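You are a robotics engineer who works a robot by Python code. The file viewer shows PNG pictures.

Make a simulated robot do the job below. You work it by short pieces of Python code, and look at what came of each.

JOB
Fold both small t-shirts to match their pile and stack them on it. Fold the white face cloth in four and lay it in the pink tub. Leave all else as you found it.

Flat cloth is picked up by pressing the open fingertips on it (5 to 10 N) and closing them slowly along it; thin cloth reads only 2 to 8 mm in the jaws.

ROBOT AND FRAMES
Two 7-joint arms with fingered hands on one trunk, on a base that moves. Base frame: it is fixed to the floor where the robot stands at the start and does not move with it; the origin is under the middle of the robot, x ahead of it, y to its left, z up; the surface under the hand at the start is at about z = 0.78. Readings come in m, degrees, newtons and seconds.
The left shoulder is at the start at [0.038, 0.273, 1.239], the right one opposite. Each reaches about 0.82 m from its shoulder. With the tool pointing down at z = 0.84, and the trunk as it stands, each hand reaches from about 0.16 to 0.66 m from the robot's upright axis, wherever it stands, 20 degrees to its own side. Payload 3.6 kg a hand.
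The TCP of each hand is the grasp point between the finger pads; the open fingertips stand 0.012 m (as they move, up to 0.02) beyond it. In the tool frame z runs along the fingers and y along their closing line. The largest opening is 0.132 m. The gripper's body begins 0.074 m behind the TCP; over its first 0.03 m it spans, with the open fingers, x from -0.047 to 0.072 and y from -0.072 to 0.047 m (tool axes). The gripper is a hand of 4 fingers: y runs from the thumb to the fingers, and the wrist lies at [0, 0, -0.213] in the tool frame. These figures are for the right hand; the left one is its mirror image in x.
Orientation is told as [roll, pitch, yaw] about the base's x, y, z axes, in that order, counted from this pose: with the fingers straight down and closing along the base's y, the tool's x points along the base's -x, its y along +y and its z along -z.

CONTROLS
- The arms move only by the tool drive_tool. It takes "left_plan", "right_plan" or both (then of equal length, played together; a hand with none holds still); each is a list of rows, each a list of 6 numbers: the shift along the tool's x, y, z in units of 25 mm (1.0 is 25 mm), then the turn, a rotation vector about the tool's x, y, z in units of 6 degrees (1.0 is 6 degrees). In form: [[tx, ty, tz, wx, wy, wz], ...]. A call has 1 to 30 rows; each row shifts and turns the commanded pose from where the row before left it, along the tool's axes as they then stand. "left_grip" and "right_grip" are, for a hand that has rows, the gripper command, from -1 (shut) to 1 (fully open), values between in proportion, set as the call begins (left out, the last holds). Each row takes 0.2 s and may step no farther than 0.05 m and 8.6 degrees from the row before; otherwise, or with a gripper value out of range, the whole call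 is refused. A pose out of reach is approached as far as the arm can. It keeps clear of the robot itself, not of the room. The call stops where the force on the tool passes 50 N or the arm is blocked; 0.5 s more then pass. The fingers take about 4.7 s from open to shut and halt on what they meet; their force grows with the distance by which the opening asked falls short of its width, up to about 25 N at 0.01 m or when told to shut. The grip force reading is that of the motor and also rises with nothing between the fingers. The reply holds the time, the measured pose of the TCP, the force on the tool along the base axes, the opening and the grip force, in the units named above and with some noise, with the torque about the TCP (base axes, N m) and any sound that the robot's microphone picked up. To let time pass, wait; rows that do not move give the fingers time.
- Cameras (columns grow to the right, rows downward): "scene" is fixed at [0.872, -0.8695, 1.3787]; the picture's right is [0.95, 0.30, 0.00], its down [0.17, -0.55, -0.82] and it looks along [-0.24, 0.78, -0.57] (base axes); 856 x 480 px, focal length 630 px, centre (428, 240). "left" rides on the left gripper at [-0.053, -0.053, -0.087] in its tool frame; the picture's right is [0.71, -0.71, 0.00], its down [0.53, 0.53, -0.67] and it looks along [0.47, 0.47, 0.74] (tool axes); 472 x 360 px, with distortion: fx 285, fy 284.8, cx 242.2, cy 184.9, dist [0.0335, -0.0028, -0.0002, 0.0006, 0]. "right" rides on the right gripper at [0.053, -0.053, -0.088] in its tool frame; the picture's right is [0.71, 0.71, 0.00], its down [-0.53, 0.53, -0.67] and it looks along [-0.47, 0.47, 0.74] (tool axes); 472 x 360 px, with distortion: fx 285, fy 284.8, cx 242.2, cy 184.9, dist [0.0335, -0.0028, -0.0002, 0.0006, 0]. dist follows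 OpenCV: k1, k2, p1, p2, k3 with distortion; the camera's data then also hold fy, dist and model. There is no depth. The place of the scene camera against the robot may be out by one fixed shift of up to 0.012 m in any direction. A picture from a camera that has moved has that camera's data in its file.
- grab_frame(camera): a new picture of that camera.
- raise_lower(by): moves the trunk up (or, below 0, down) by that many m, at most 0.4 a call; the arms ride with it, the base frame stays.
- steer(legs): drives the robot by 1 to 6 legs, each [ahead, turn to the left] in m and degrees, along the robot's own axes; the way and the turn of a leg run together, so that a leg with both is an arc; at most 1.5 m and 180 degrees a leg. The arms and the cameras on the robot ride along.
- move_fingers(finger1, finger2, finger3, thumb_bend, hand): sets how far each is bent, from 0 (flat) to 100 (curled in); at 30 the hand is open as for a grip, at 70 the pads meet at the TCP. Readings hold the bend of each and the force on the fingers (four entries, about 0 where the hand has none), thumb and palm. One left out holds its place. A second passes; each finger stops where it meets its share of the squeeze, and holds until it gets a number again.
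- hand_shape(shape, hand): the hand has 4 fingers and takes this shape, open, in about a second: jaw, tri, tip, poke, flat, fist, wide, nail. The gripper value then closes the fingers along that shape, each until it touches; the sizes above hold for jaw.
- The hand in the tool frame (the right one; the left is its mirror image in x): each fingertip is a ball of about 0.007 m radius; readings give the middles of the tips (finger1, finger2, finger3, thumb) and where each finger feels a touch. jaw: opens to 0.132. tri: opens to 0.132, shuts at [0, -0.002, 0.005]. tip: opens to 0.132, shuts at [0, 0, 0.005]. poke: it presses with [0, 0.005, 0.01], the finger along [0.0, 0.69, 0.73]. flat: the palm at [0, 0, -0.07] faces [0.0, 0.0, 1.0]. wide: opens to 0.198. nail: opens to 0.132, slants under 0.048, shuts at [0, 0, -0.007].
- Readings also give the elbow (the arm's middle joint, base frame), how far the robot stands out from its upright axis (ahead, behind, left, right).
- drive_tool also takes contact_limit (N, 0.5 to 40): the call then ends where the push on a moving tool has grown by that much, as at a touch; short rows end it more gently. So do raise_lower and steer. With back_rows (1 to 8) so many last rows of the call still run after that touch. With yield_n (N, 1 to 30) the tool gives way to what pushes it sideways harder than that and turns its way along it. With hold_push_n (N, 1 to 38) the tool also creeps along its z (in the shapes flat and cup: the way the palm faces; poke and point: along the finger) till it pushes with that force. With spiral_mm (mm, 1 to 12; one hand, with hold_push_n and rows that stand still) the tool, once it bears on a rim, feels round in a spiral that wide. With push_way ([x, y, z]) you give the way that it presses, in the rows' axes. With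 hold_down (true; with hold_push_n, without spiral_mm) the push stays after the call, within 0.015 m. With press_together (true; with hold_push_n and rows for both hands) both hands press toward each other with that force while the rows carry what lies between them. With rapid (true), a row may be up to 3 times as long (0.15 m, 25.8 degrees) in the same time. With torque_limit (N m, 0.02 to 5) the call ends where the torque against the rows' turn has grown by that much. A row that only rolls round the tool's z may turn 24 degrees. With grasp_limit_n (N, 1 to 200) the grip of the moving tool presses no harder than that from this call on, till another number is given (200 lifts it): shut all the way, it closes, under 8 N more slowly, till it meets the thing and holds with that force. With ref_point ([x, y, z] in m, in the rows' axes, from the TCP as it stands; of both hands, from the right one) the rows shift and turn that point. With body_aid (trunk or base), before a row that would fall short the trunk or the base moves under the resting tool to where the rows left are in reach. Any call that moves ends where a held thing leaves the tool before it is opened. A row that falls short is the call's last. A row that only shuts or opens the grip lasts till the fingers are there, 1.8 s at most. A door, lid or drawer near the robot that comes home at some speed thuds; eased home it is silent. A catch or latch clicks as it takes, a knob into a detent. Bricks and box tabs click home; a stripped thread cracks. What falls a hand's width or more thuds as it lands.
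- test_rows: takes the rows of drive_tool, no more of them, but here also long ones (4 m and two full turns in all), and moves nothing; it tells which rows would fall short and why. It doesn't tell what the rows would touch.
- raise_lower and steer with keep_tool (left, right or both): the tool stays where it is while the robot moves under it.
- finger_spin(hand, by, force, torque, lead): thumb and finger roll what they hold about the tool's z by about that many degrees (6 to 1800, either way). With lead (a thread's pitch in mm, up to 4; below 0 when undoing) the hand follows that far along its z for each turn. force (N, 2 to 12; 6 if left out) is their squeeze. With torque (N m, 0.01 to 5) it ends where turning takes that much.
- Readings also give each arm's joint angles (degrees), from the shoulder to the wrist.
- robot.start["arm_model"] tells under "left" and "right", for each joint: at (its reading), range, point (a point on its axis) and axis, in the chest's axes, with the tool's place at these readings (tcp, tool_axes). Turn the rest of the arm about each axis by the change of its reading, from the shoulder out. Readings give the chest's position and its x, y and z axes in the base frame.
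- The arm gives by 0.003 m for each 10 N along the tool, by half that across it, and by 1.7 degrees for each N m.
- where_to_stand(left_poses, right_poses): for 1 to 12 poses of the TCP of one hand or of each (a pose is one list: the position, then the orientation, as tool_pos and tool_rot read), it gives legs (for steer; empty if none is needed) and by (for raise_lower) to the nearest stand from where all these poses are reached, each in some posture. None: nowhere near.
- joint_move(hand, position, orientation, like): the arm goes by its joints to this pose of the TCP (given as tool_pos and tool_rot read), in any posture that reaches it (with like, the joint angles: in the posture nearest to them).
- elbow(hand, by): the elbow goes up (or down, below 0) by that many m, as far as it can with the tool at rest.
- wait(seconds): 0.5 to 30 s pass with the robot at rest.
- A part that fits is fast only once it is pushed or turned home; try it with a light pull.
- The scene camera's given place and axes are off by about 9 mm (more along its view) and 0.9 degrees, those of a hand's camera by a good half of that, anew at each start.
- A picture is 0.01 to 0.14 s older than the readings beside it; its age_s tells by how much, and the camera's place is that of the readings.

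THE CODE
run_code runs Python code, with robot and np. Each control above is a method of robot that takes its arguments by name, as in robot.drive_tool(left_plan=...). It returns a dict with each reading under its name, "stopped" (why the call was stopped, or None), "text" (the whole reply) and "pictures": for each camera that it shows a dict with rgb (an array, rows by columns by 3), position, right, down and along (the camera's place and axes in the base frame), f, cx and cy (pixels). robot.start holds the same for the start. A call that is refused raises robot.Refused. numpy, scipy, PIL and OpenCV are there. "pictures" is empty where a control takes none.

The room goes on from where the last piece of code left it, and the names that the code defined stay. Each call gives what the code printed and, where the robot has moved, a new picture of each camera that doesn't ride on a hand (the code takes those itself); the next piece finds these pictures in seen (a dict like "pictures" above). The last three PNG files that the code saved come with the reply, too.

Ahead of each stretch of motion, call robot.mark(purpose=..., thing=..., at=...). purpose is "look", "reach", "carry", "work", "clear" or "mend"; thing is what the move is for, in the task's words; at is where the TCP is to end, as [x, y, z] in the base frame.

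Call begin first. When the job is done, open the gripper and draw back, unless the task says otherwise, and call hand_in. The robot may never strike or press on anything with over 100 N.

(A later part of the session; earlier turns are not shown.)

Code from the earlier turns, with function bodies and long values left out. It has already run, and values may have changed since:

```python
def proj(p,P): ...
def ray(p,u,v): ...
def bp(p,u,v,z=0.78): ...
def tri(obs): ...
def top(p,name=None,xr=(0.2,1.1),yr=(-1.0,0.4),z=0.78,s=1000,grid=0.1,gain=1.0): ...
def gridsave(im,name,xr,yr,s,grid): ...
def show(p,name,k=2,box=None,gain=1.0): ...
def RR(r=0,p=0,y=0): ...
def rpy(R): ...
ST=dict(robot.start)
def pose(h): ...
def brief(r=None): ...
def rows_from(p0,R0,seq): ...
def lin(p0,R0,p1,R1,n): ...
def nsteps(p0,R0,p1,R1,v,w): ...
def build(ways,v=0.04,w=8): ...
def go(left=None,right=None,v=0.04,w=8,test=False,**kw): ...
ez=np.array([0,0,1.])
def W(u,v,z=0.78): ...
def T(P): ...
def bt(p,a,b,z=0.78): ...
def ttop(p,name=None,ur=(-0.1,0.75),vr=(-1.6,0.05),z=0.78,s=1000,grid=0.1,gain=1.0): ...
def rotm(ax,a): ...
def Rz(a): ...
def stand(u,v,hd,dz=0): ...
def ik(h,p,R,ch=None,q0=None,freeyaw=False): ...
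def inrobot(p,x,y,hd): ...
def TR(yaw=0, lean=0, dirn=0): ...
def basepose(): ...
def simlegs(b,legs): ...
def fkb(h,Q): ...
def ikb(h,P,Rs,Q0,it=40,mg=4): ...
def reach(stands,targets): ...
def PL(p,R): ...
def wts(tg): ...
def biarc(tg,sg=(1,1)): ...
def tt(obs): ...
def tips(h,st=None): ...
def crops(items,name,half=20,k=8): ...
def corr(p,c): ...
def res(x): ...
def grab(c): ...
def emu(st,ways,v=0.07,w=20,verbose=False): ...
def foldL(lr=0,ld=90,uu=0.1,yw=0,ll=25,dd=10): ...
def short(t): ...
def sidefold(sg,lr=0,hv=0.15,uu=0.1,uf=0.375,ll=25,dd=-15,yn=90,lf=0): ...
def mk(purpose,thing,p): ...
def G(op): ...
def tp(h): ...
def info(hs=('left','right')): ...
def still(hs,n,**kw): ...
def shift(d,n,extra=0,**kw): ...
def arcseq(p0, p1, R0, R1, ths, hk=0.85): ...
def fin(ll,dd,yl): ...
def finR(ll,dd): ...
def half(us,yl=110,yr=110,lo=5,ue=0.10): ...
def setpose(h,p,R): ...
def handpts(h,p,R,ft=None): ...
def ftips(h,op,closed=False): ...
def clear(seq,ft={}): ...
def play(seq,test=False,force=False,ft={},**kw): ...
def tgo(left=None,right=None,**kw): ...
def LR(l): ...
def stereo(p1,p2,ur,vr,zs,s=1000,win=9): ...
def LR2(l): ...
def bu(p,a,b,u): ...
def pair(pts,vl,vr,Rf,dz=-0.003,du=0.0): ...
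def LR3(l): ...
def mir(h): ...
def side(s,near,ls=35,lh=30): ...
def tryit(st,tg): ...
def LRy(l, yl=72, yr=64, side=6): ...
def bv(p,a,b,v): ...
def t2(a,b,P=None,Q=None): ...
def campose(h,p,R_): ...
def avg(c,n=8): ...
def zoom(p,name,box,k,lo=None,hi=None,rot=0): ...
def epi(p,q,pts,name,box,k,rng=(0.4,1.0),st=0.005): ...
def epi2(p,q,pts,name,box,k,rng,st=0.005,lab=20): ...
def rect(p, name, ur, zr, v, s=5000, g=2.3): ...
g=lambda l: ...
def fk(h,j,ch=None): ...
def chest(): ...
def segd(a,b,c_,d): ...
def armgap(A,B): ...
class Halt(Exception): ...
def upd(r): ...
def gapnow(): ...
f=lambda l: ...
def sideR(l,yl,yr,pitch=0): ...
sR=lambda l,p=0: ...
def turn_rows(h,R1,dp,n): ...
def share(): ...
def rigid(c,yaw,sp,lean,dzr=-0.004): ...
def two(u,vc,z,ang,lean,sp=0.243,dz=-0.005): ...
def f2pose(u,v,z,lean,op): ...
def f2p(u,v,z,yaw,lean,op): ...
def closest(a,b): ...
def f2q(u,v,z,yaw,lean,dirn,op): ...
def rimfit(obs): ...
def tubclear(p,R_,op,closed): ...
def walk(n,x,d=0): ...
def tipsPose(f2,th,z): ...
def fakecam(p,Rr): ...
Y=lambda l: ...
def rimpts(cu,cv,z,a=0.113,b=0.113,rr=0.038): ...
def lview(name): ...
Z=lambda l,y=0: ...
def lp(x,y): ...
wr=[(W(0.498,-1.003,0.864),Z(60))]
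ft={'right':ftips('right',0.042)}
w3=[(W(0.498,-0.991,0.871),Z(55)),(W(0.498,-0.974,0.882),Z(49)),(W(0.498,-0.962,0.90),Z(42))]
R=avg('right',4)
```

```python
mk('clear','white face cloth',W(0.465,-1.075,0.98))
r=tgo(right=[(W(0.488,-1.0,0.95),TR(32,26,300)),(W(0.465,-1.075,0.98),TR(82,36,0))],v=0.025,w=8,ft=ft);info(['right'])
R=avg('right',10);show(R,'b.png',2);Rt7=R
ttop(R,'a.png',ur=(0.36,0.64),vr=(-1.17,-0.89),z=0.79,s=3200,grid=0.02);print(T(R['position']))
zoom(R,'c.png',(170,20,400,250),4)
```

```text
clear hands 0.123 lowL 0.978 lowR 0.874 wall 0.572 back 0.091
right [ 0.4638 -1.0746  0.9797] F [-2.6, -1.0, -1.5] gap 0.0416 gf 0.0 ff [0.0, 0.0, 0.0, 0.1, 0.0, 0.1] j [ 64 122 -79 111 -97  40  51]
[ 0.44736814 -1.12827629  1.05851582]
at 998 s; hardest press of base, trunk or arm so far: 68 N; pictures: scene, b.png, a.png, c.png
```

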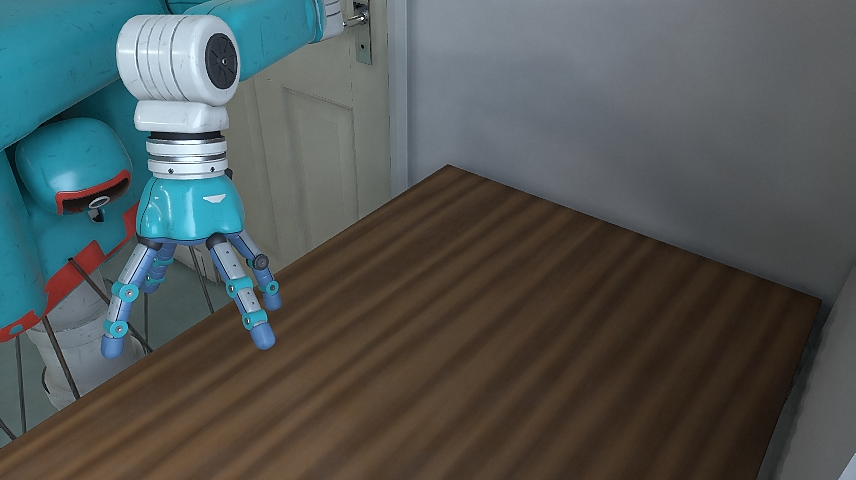

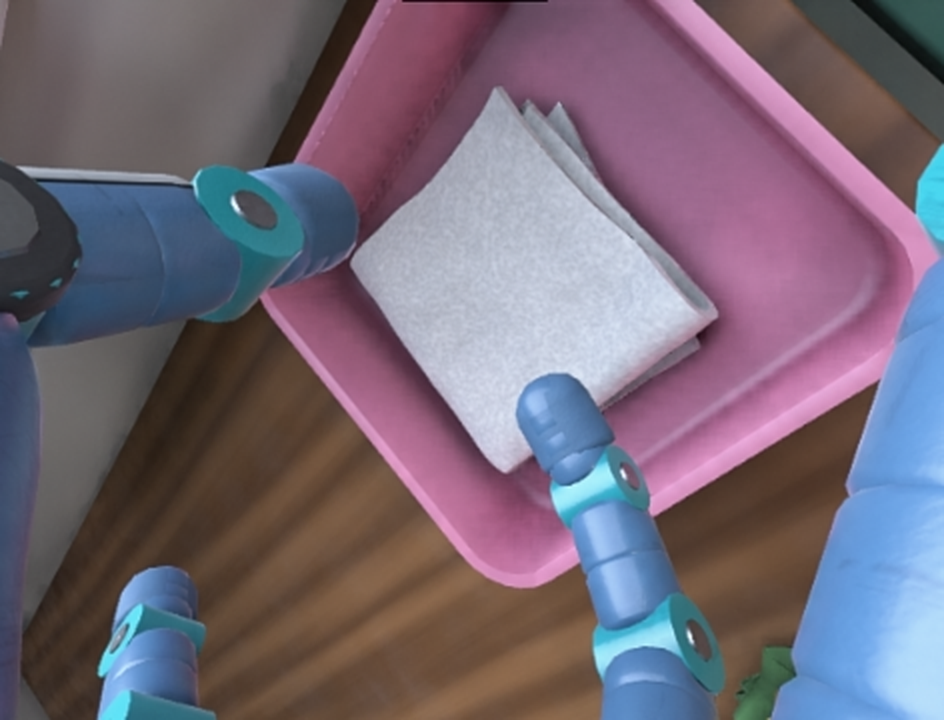

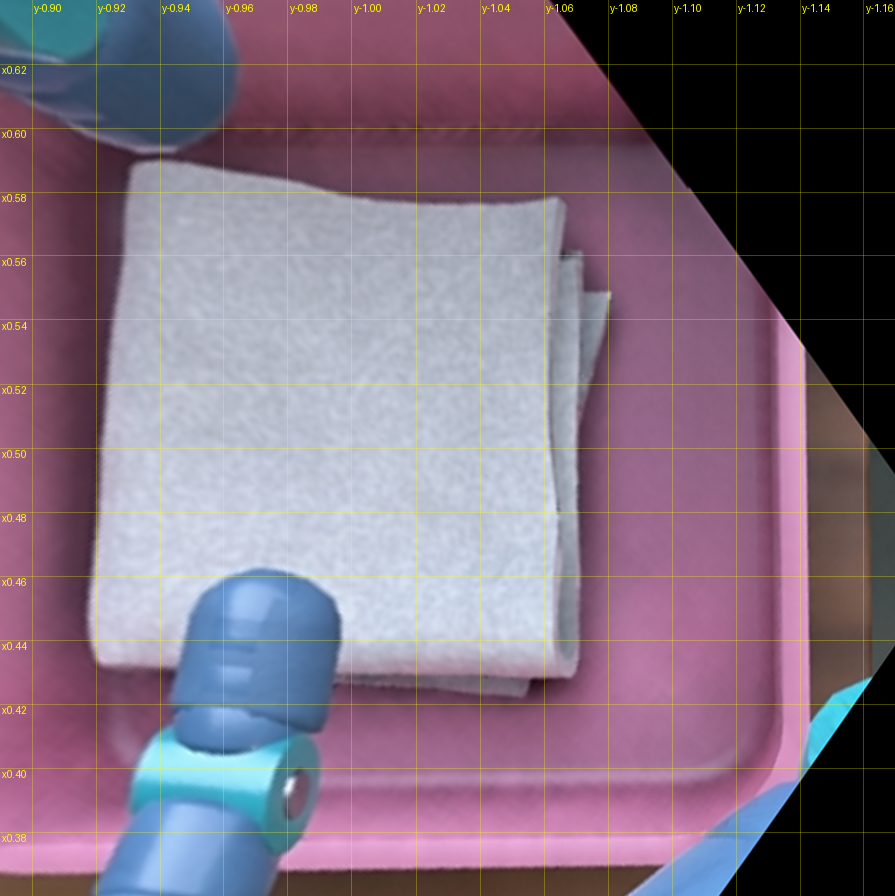

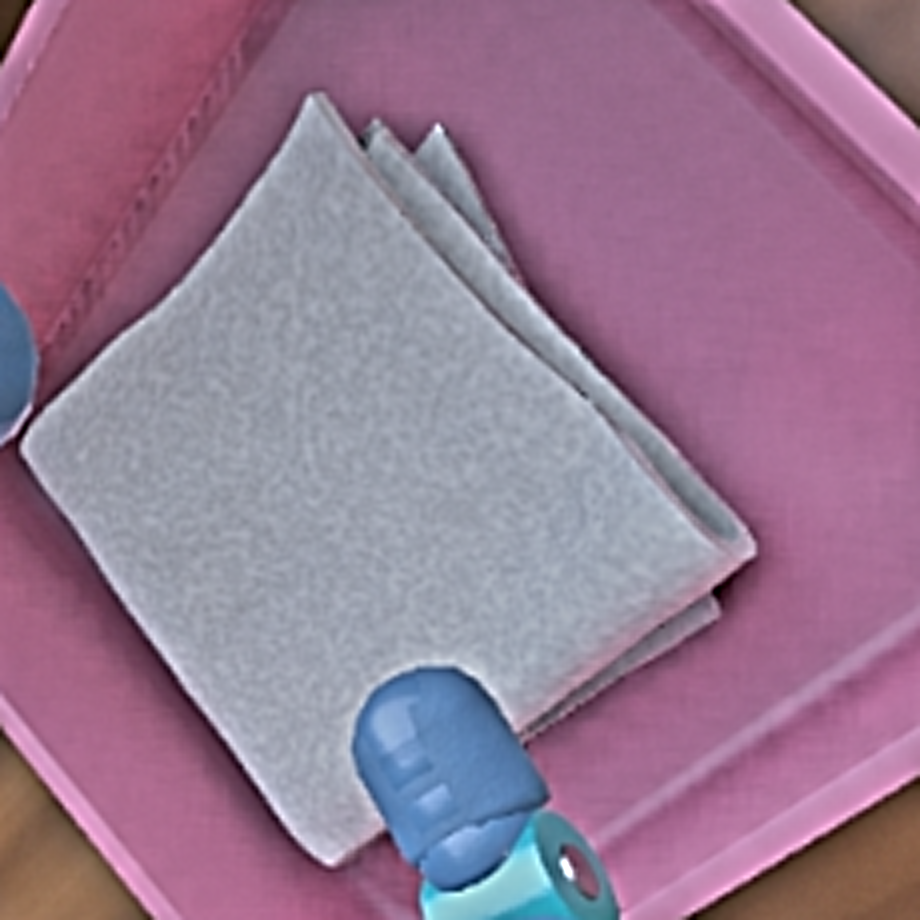

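```python
fo={'left':ftips('left',0.132),'right':ftips('right',0.132)}
wl=[(W(0.19,-0.56,1.0),TR(140,10,-55)),(W(0.14,-0.46,1.0),TR(110,3,-55))]
for e in [(W(0.22,-1.09,1.06),TR(70,20,0)),(W(0.25,-1.10,1.05),TR(70,15,0)),(W(0.28,-1.10,1.04),TR(70,10,0)),(W(0.28,-1.12,1.03),TR(60,5,0))]:
    wr=[(W(0.38,-1.09,1.03),TR(78,26,0)),e]
    t=go(left=wl,right=wr,v=0.03,w=8,test=True,ft=fo)['text']
    print(T(e[0]),[l[:160] for l in t.split('\n') if 'fingertips' not in l])
```

```text
clear hands 0.277 lowL 0.978 lowR 0.929 wall 0.356 back 0.162
right hand would fall short: row 10, 11, 12 (row 10: joint 2 at its end (1 is at the shoulder); short by 0.016 m and 1.0 degrees; another posture of the arm reaches the last pose; with body_aid the robot looks for a place from which the rows are in reach)
left fingertips at the last pose, as now bent (base frame): [[0.549, -0.18, 1.002], [0.476, -0.273, 0.995], [0.548, -0.368, 1.015], [0.622, -0.274, 0.996]]
right fingertips at the last pose, as now bent (base frame): [[0.343, -0.963, 1.056], [0.387, -0.875, 1.046], [0.462, -0.817, 1.08], [0.426, -0.91, 1.065]]
[ 0.22 -1.09  1.06] ['right hand would fall short: row 10, 11, 12 (row 10: joint 2 at its end (1 is at the shoulder); short by 0.016 m and 1.0 degrees; another posture of the arm rea']
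clear hands 0.277 lowL 0.978 lowR 0.929 wall 0.356 back 0.162
right hand would fall short: row 11 (row 11: joint 2 at its end (1 is at the shoulder); short by 0.019 m and 2.0 degrees; another posture of the arm reaches the last pose; with body_aid the robot looks for a place from which the rows are in reach)
left fingertips at the last pose, as now bent (base frame): [[0.549, -0.18, 1.002], [0.476, -0.273, 0.995], [0.548, -0.368, 1.015], [0.622, -0.274, 0.997]]
right fingertips at the last pose, as now bent (base frame): [[0.368, -0.983, 1.049], [0.41, -0.894, 1.038], [0.488, -0.837, 1.068], [0.451, -0.93, 1.053]]
[ 0.25 -1.1   1.05] ['right hand would fall short: row 11 (row 11: joint 2 at its end (1 is at the shoulder); short by 0.019 m and 2.0 degrees; another posture of the arm reaches the']
clear hands 0.277 lowL 0.978 lowR 0.929 wall 0.356 back 0.162
every row is in reach
left fingertips at the last pose, as now bent (base frame): [[0.549, -0.18, 1.002], [0.476, -0.273, 0.995], [0.548, -0.368, 1.015], [0.622, -0.273, 0.997]]
right fingertips at the last pose, as now bent (base frame): [[0.396, -0.993, 1.042], [0.437, -0.904, 1.03], [0.518, -0.848, 1.055], [0.479, -0.94, 1.04]]
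[ 0.28 -1.1   1.04] ['every row is in reach']
clear hands 0.277 lowL 0.978 lowR 0.929 wall 0.356 back 0.162
every row is in reach
left fingertips at the last pose, as now bent (base frame): [[0.549, -0.18, 1.002], [0.476, -0.273, 0.995], [0.548, -0.368, 1.015], [0.622, -0.273, 0.997]]
right fingertips at the last pose, as now bent (base frame): [[0.378, -1.001, 1.034], [0.433, -0.919, 1.023], [0.523, -0.879, 1.044], [0.469, -0.962, 1.028]]
[ 0.28 -1.12  1.03] ['every row is in reach']
at 998 s; hardest press of base, trunk or arm so far: 68 N; pictures: scene
```

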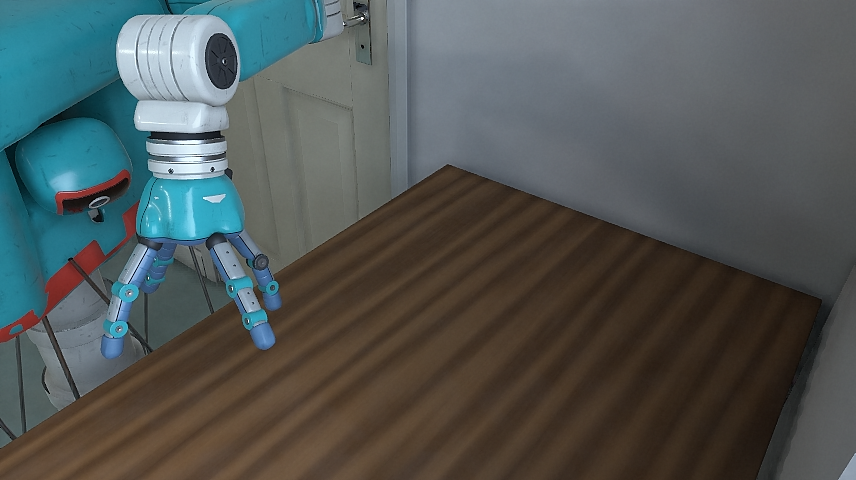

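```python
wl=[(W(0.20,-0.62,1.01),TR(158,14,-60)),(W(0.16,-0.54,1.02),TR(140,10,-70))]
wr=[(W(0.38,-1.09,1.03),TR(78,26,0)),(W(0.28,-1.10,1.04),TR(70,10,0))]
mk('clear','white face cloth',wr[-1][0]+0.09*ez)
r=tgo(left=wl,right=wr,v=0.025,w=8,ft=fo,right_grip=1);info(['left','right'])
r=upd(robot.raise_lower(by=0.09));info(['left','right']);print(T(ST['left_elbow']),T(ST['right_elbow']))
R=avg('right',8);show(R,'b.png',2);L=avg('left',8);show(L,'c.png',2,gain=1.2)
ttop(R,'a.png',ur=(-0.05,0.66),vr=(-1.35,-0.75),z=0.86,s=1300,grid=0.05)
```

```text
clear hands 0.276 lowL 0.979 lowR 0.931 wall 0.418 back 0.164
left [ 0.1592 -0.5406  1.0202] F [1.0, 0.5, 0.4] gap 0.1315 gf 0.1 ff [0.0, 0.0, 0.0, 0.1, 0.0, 0.0] j [ 99  30 -65 103 -78  87 120]
right [ 0.28   -1.0999  1.0411] F [-0.9, -0.8, -0.5] gap 0.1312 gf 0.0 ff [0.0, 0.1, 0.0, 0.0, 0.0, 0.1] j [ 71 143 -73 121 -66  75  42]
left [ 0.16   -0.5403  1.1093] F [0.7, 0.8, 0.3] gap 0.1315 gf 0.1 ff [0.1, 0.0, 0.1, 0.0, 0.0, 0.1] j [100  30 -68 102 -76  85 118]
right [ 0.2811 -1.1003  1.1302] F [-1.0, -0.7, -0.6] gap 0.1312 gf 0.1 ff [0.0, 0.0, 0.1, 0.0, 0.1, 0.1] j [ 47 147 -62 120 -56  63  35]
[ 0.01158031 -0.25175287  1.292     ] [-0.03372615 -1.14549944  1.411     ]
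at 1002 s; hardest press of base, trunk or arm so far: 68 N; pictures: scene, b.png, c.png, a.png
```

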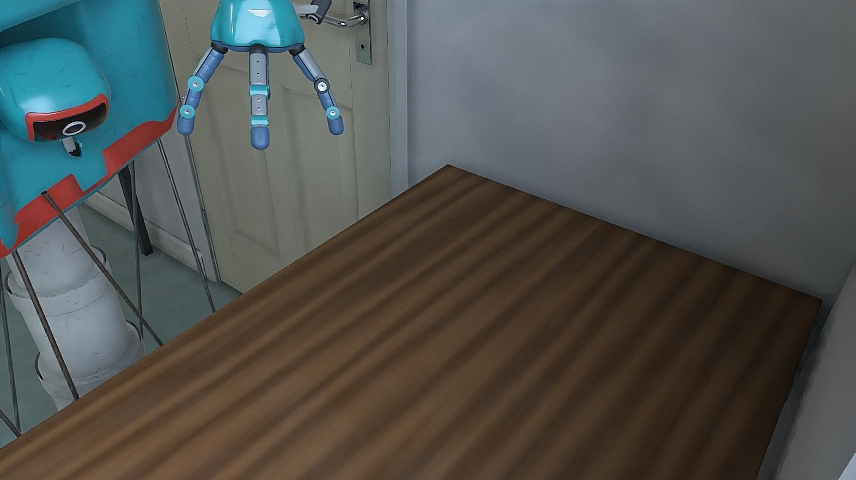

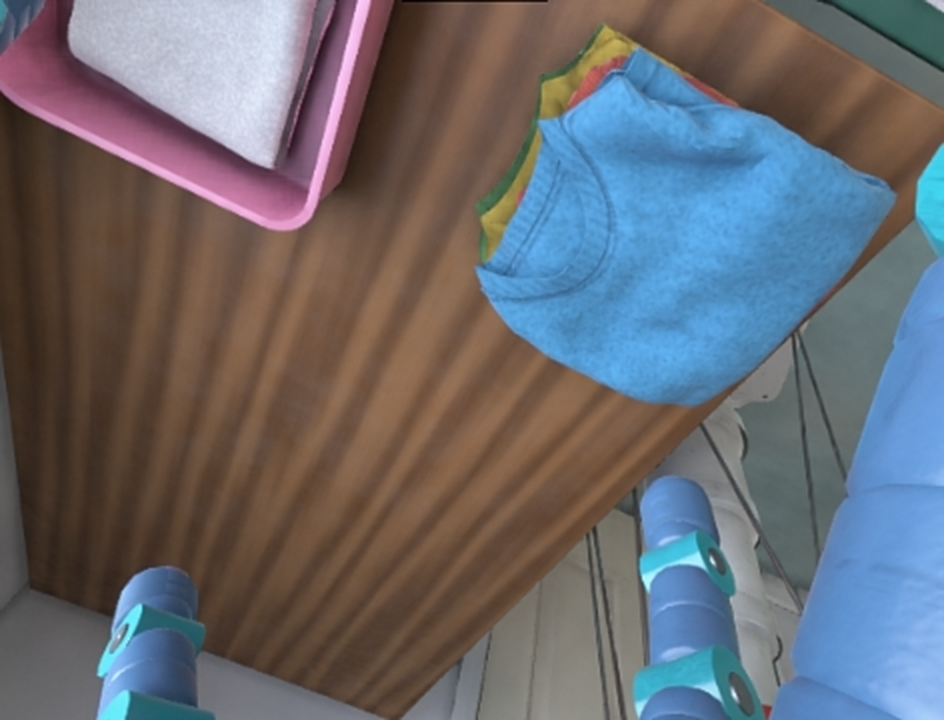

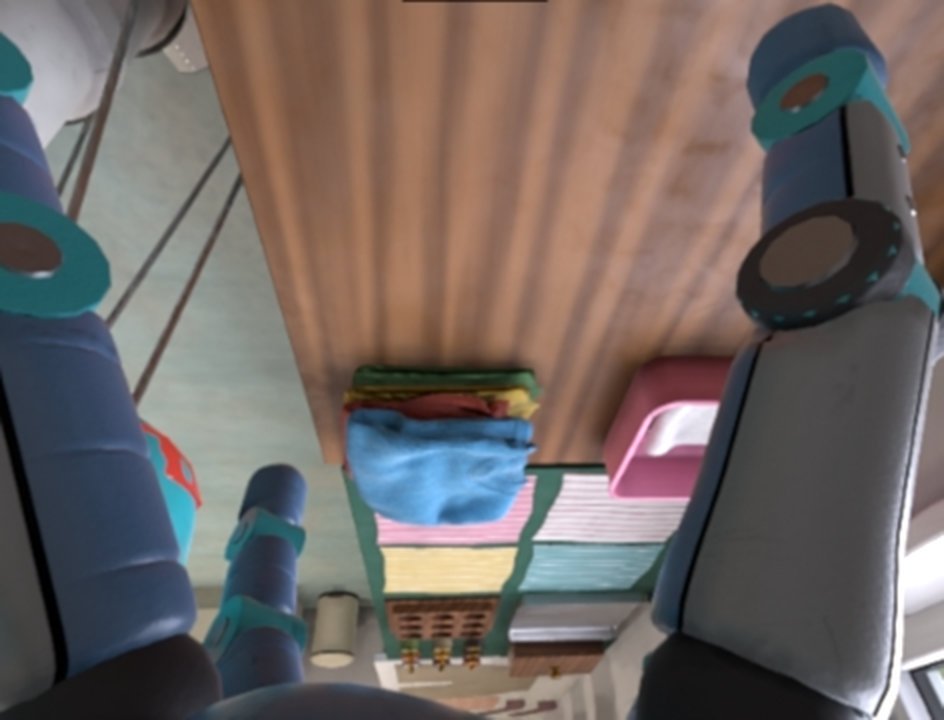

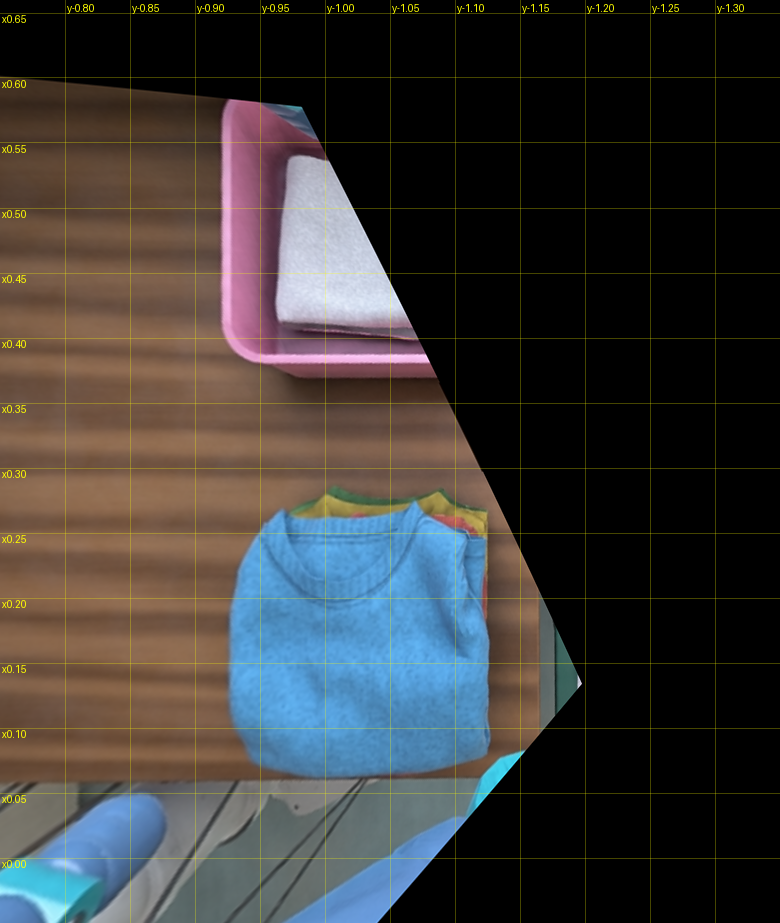

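Request:
hand_in()

```text
Handed in.
```

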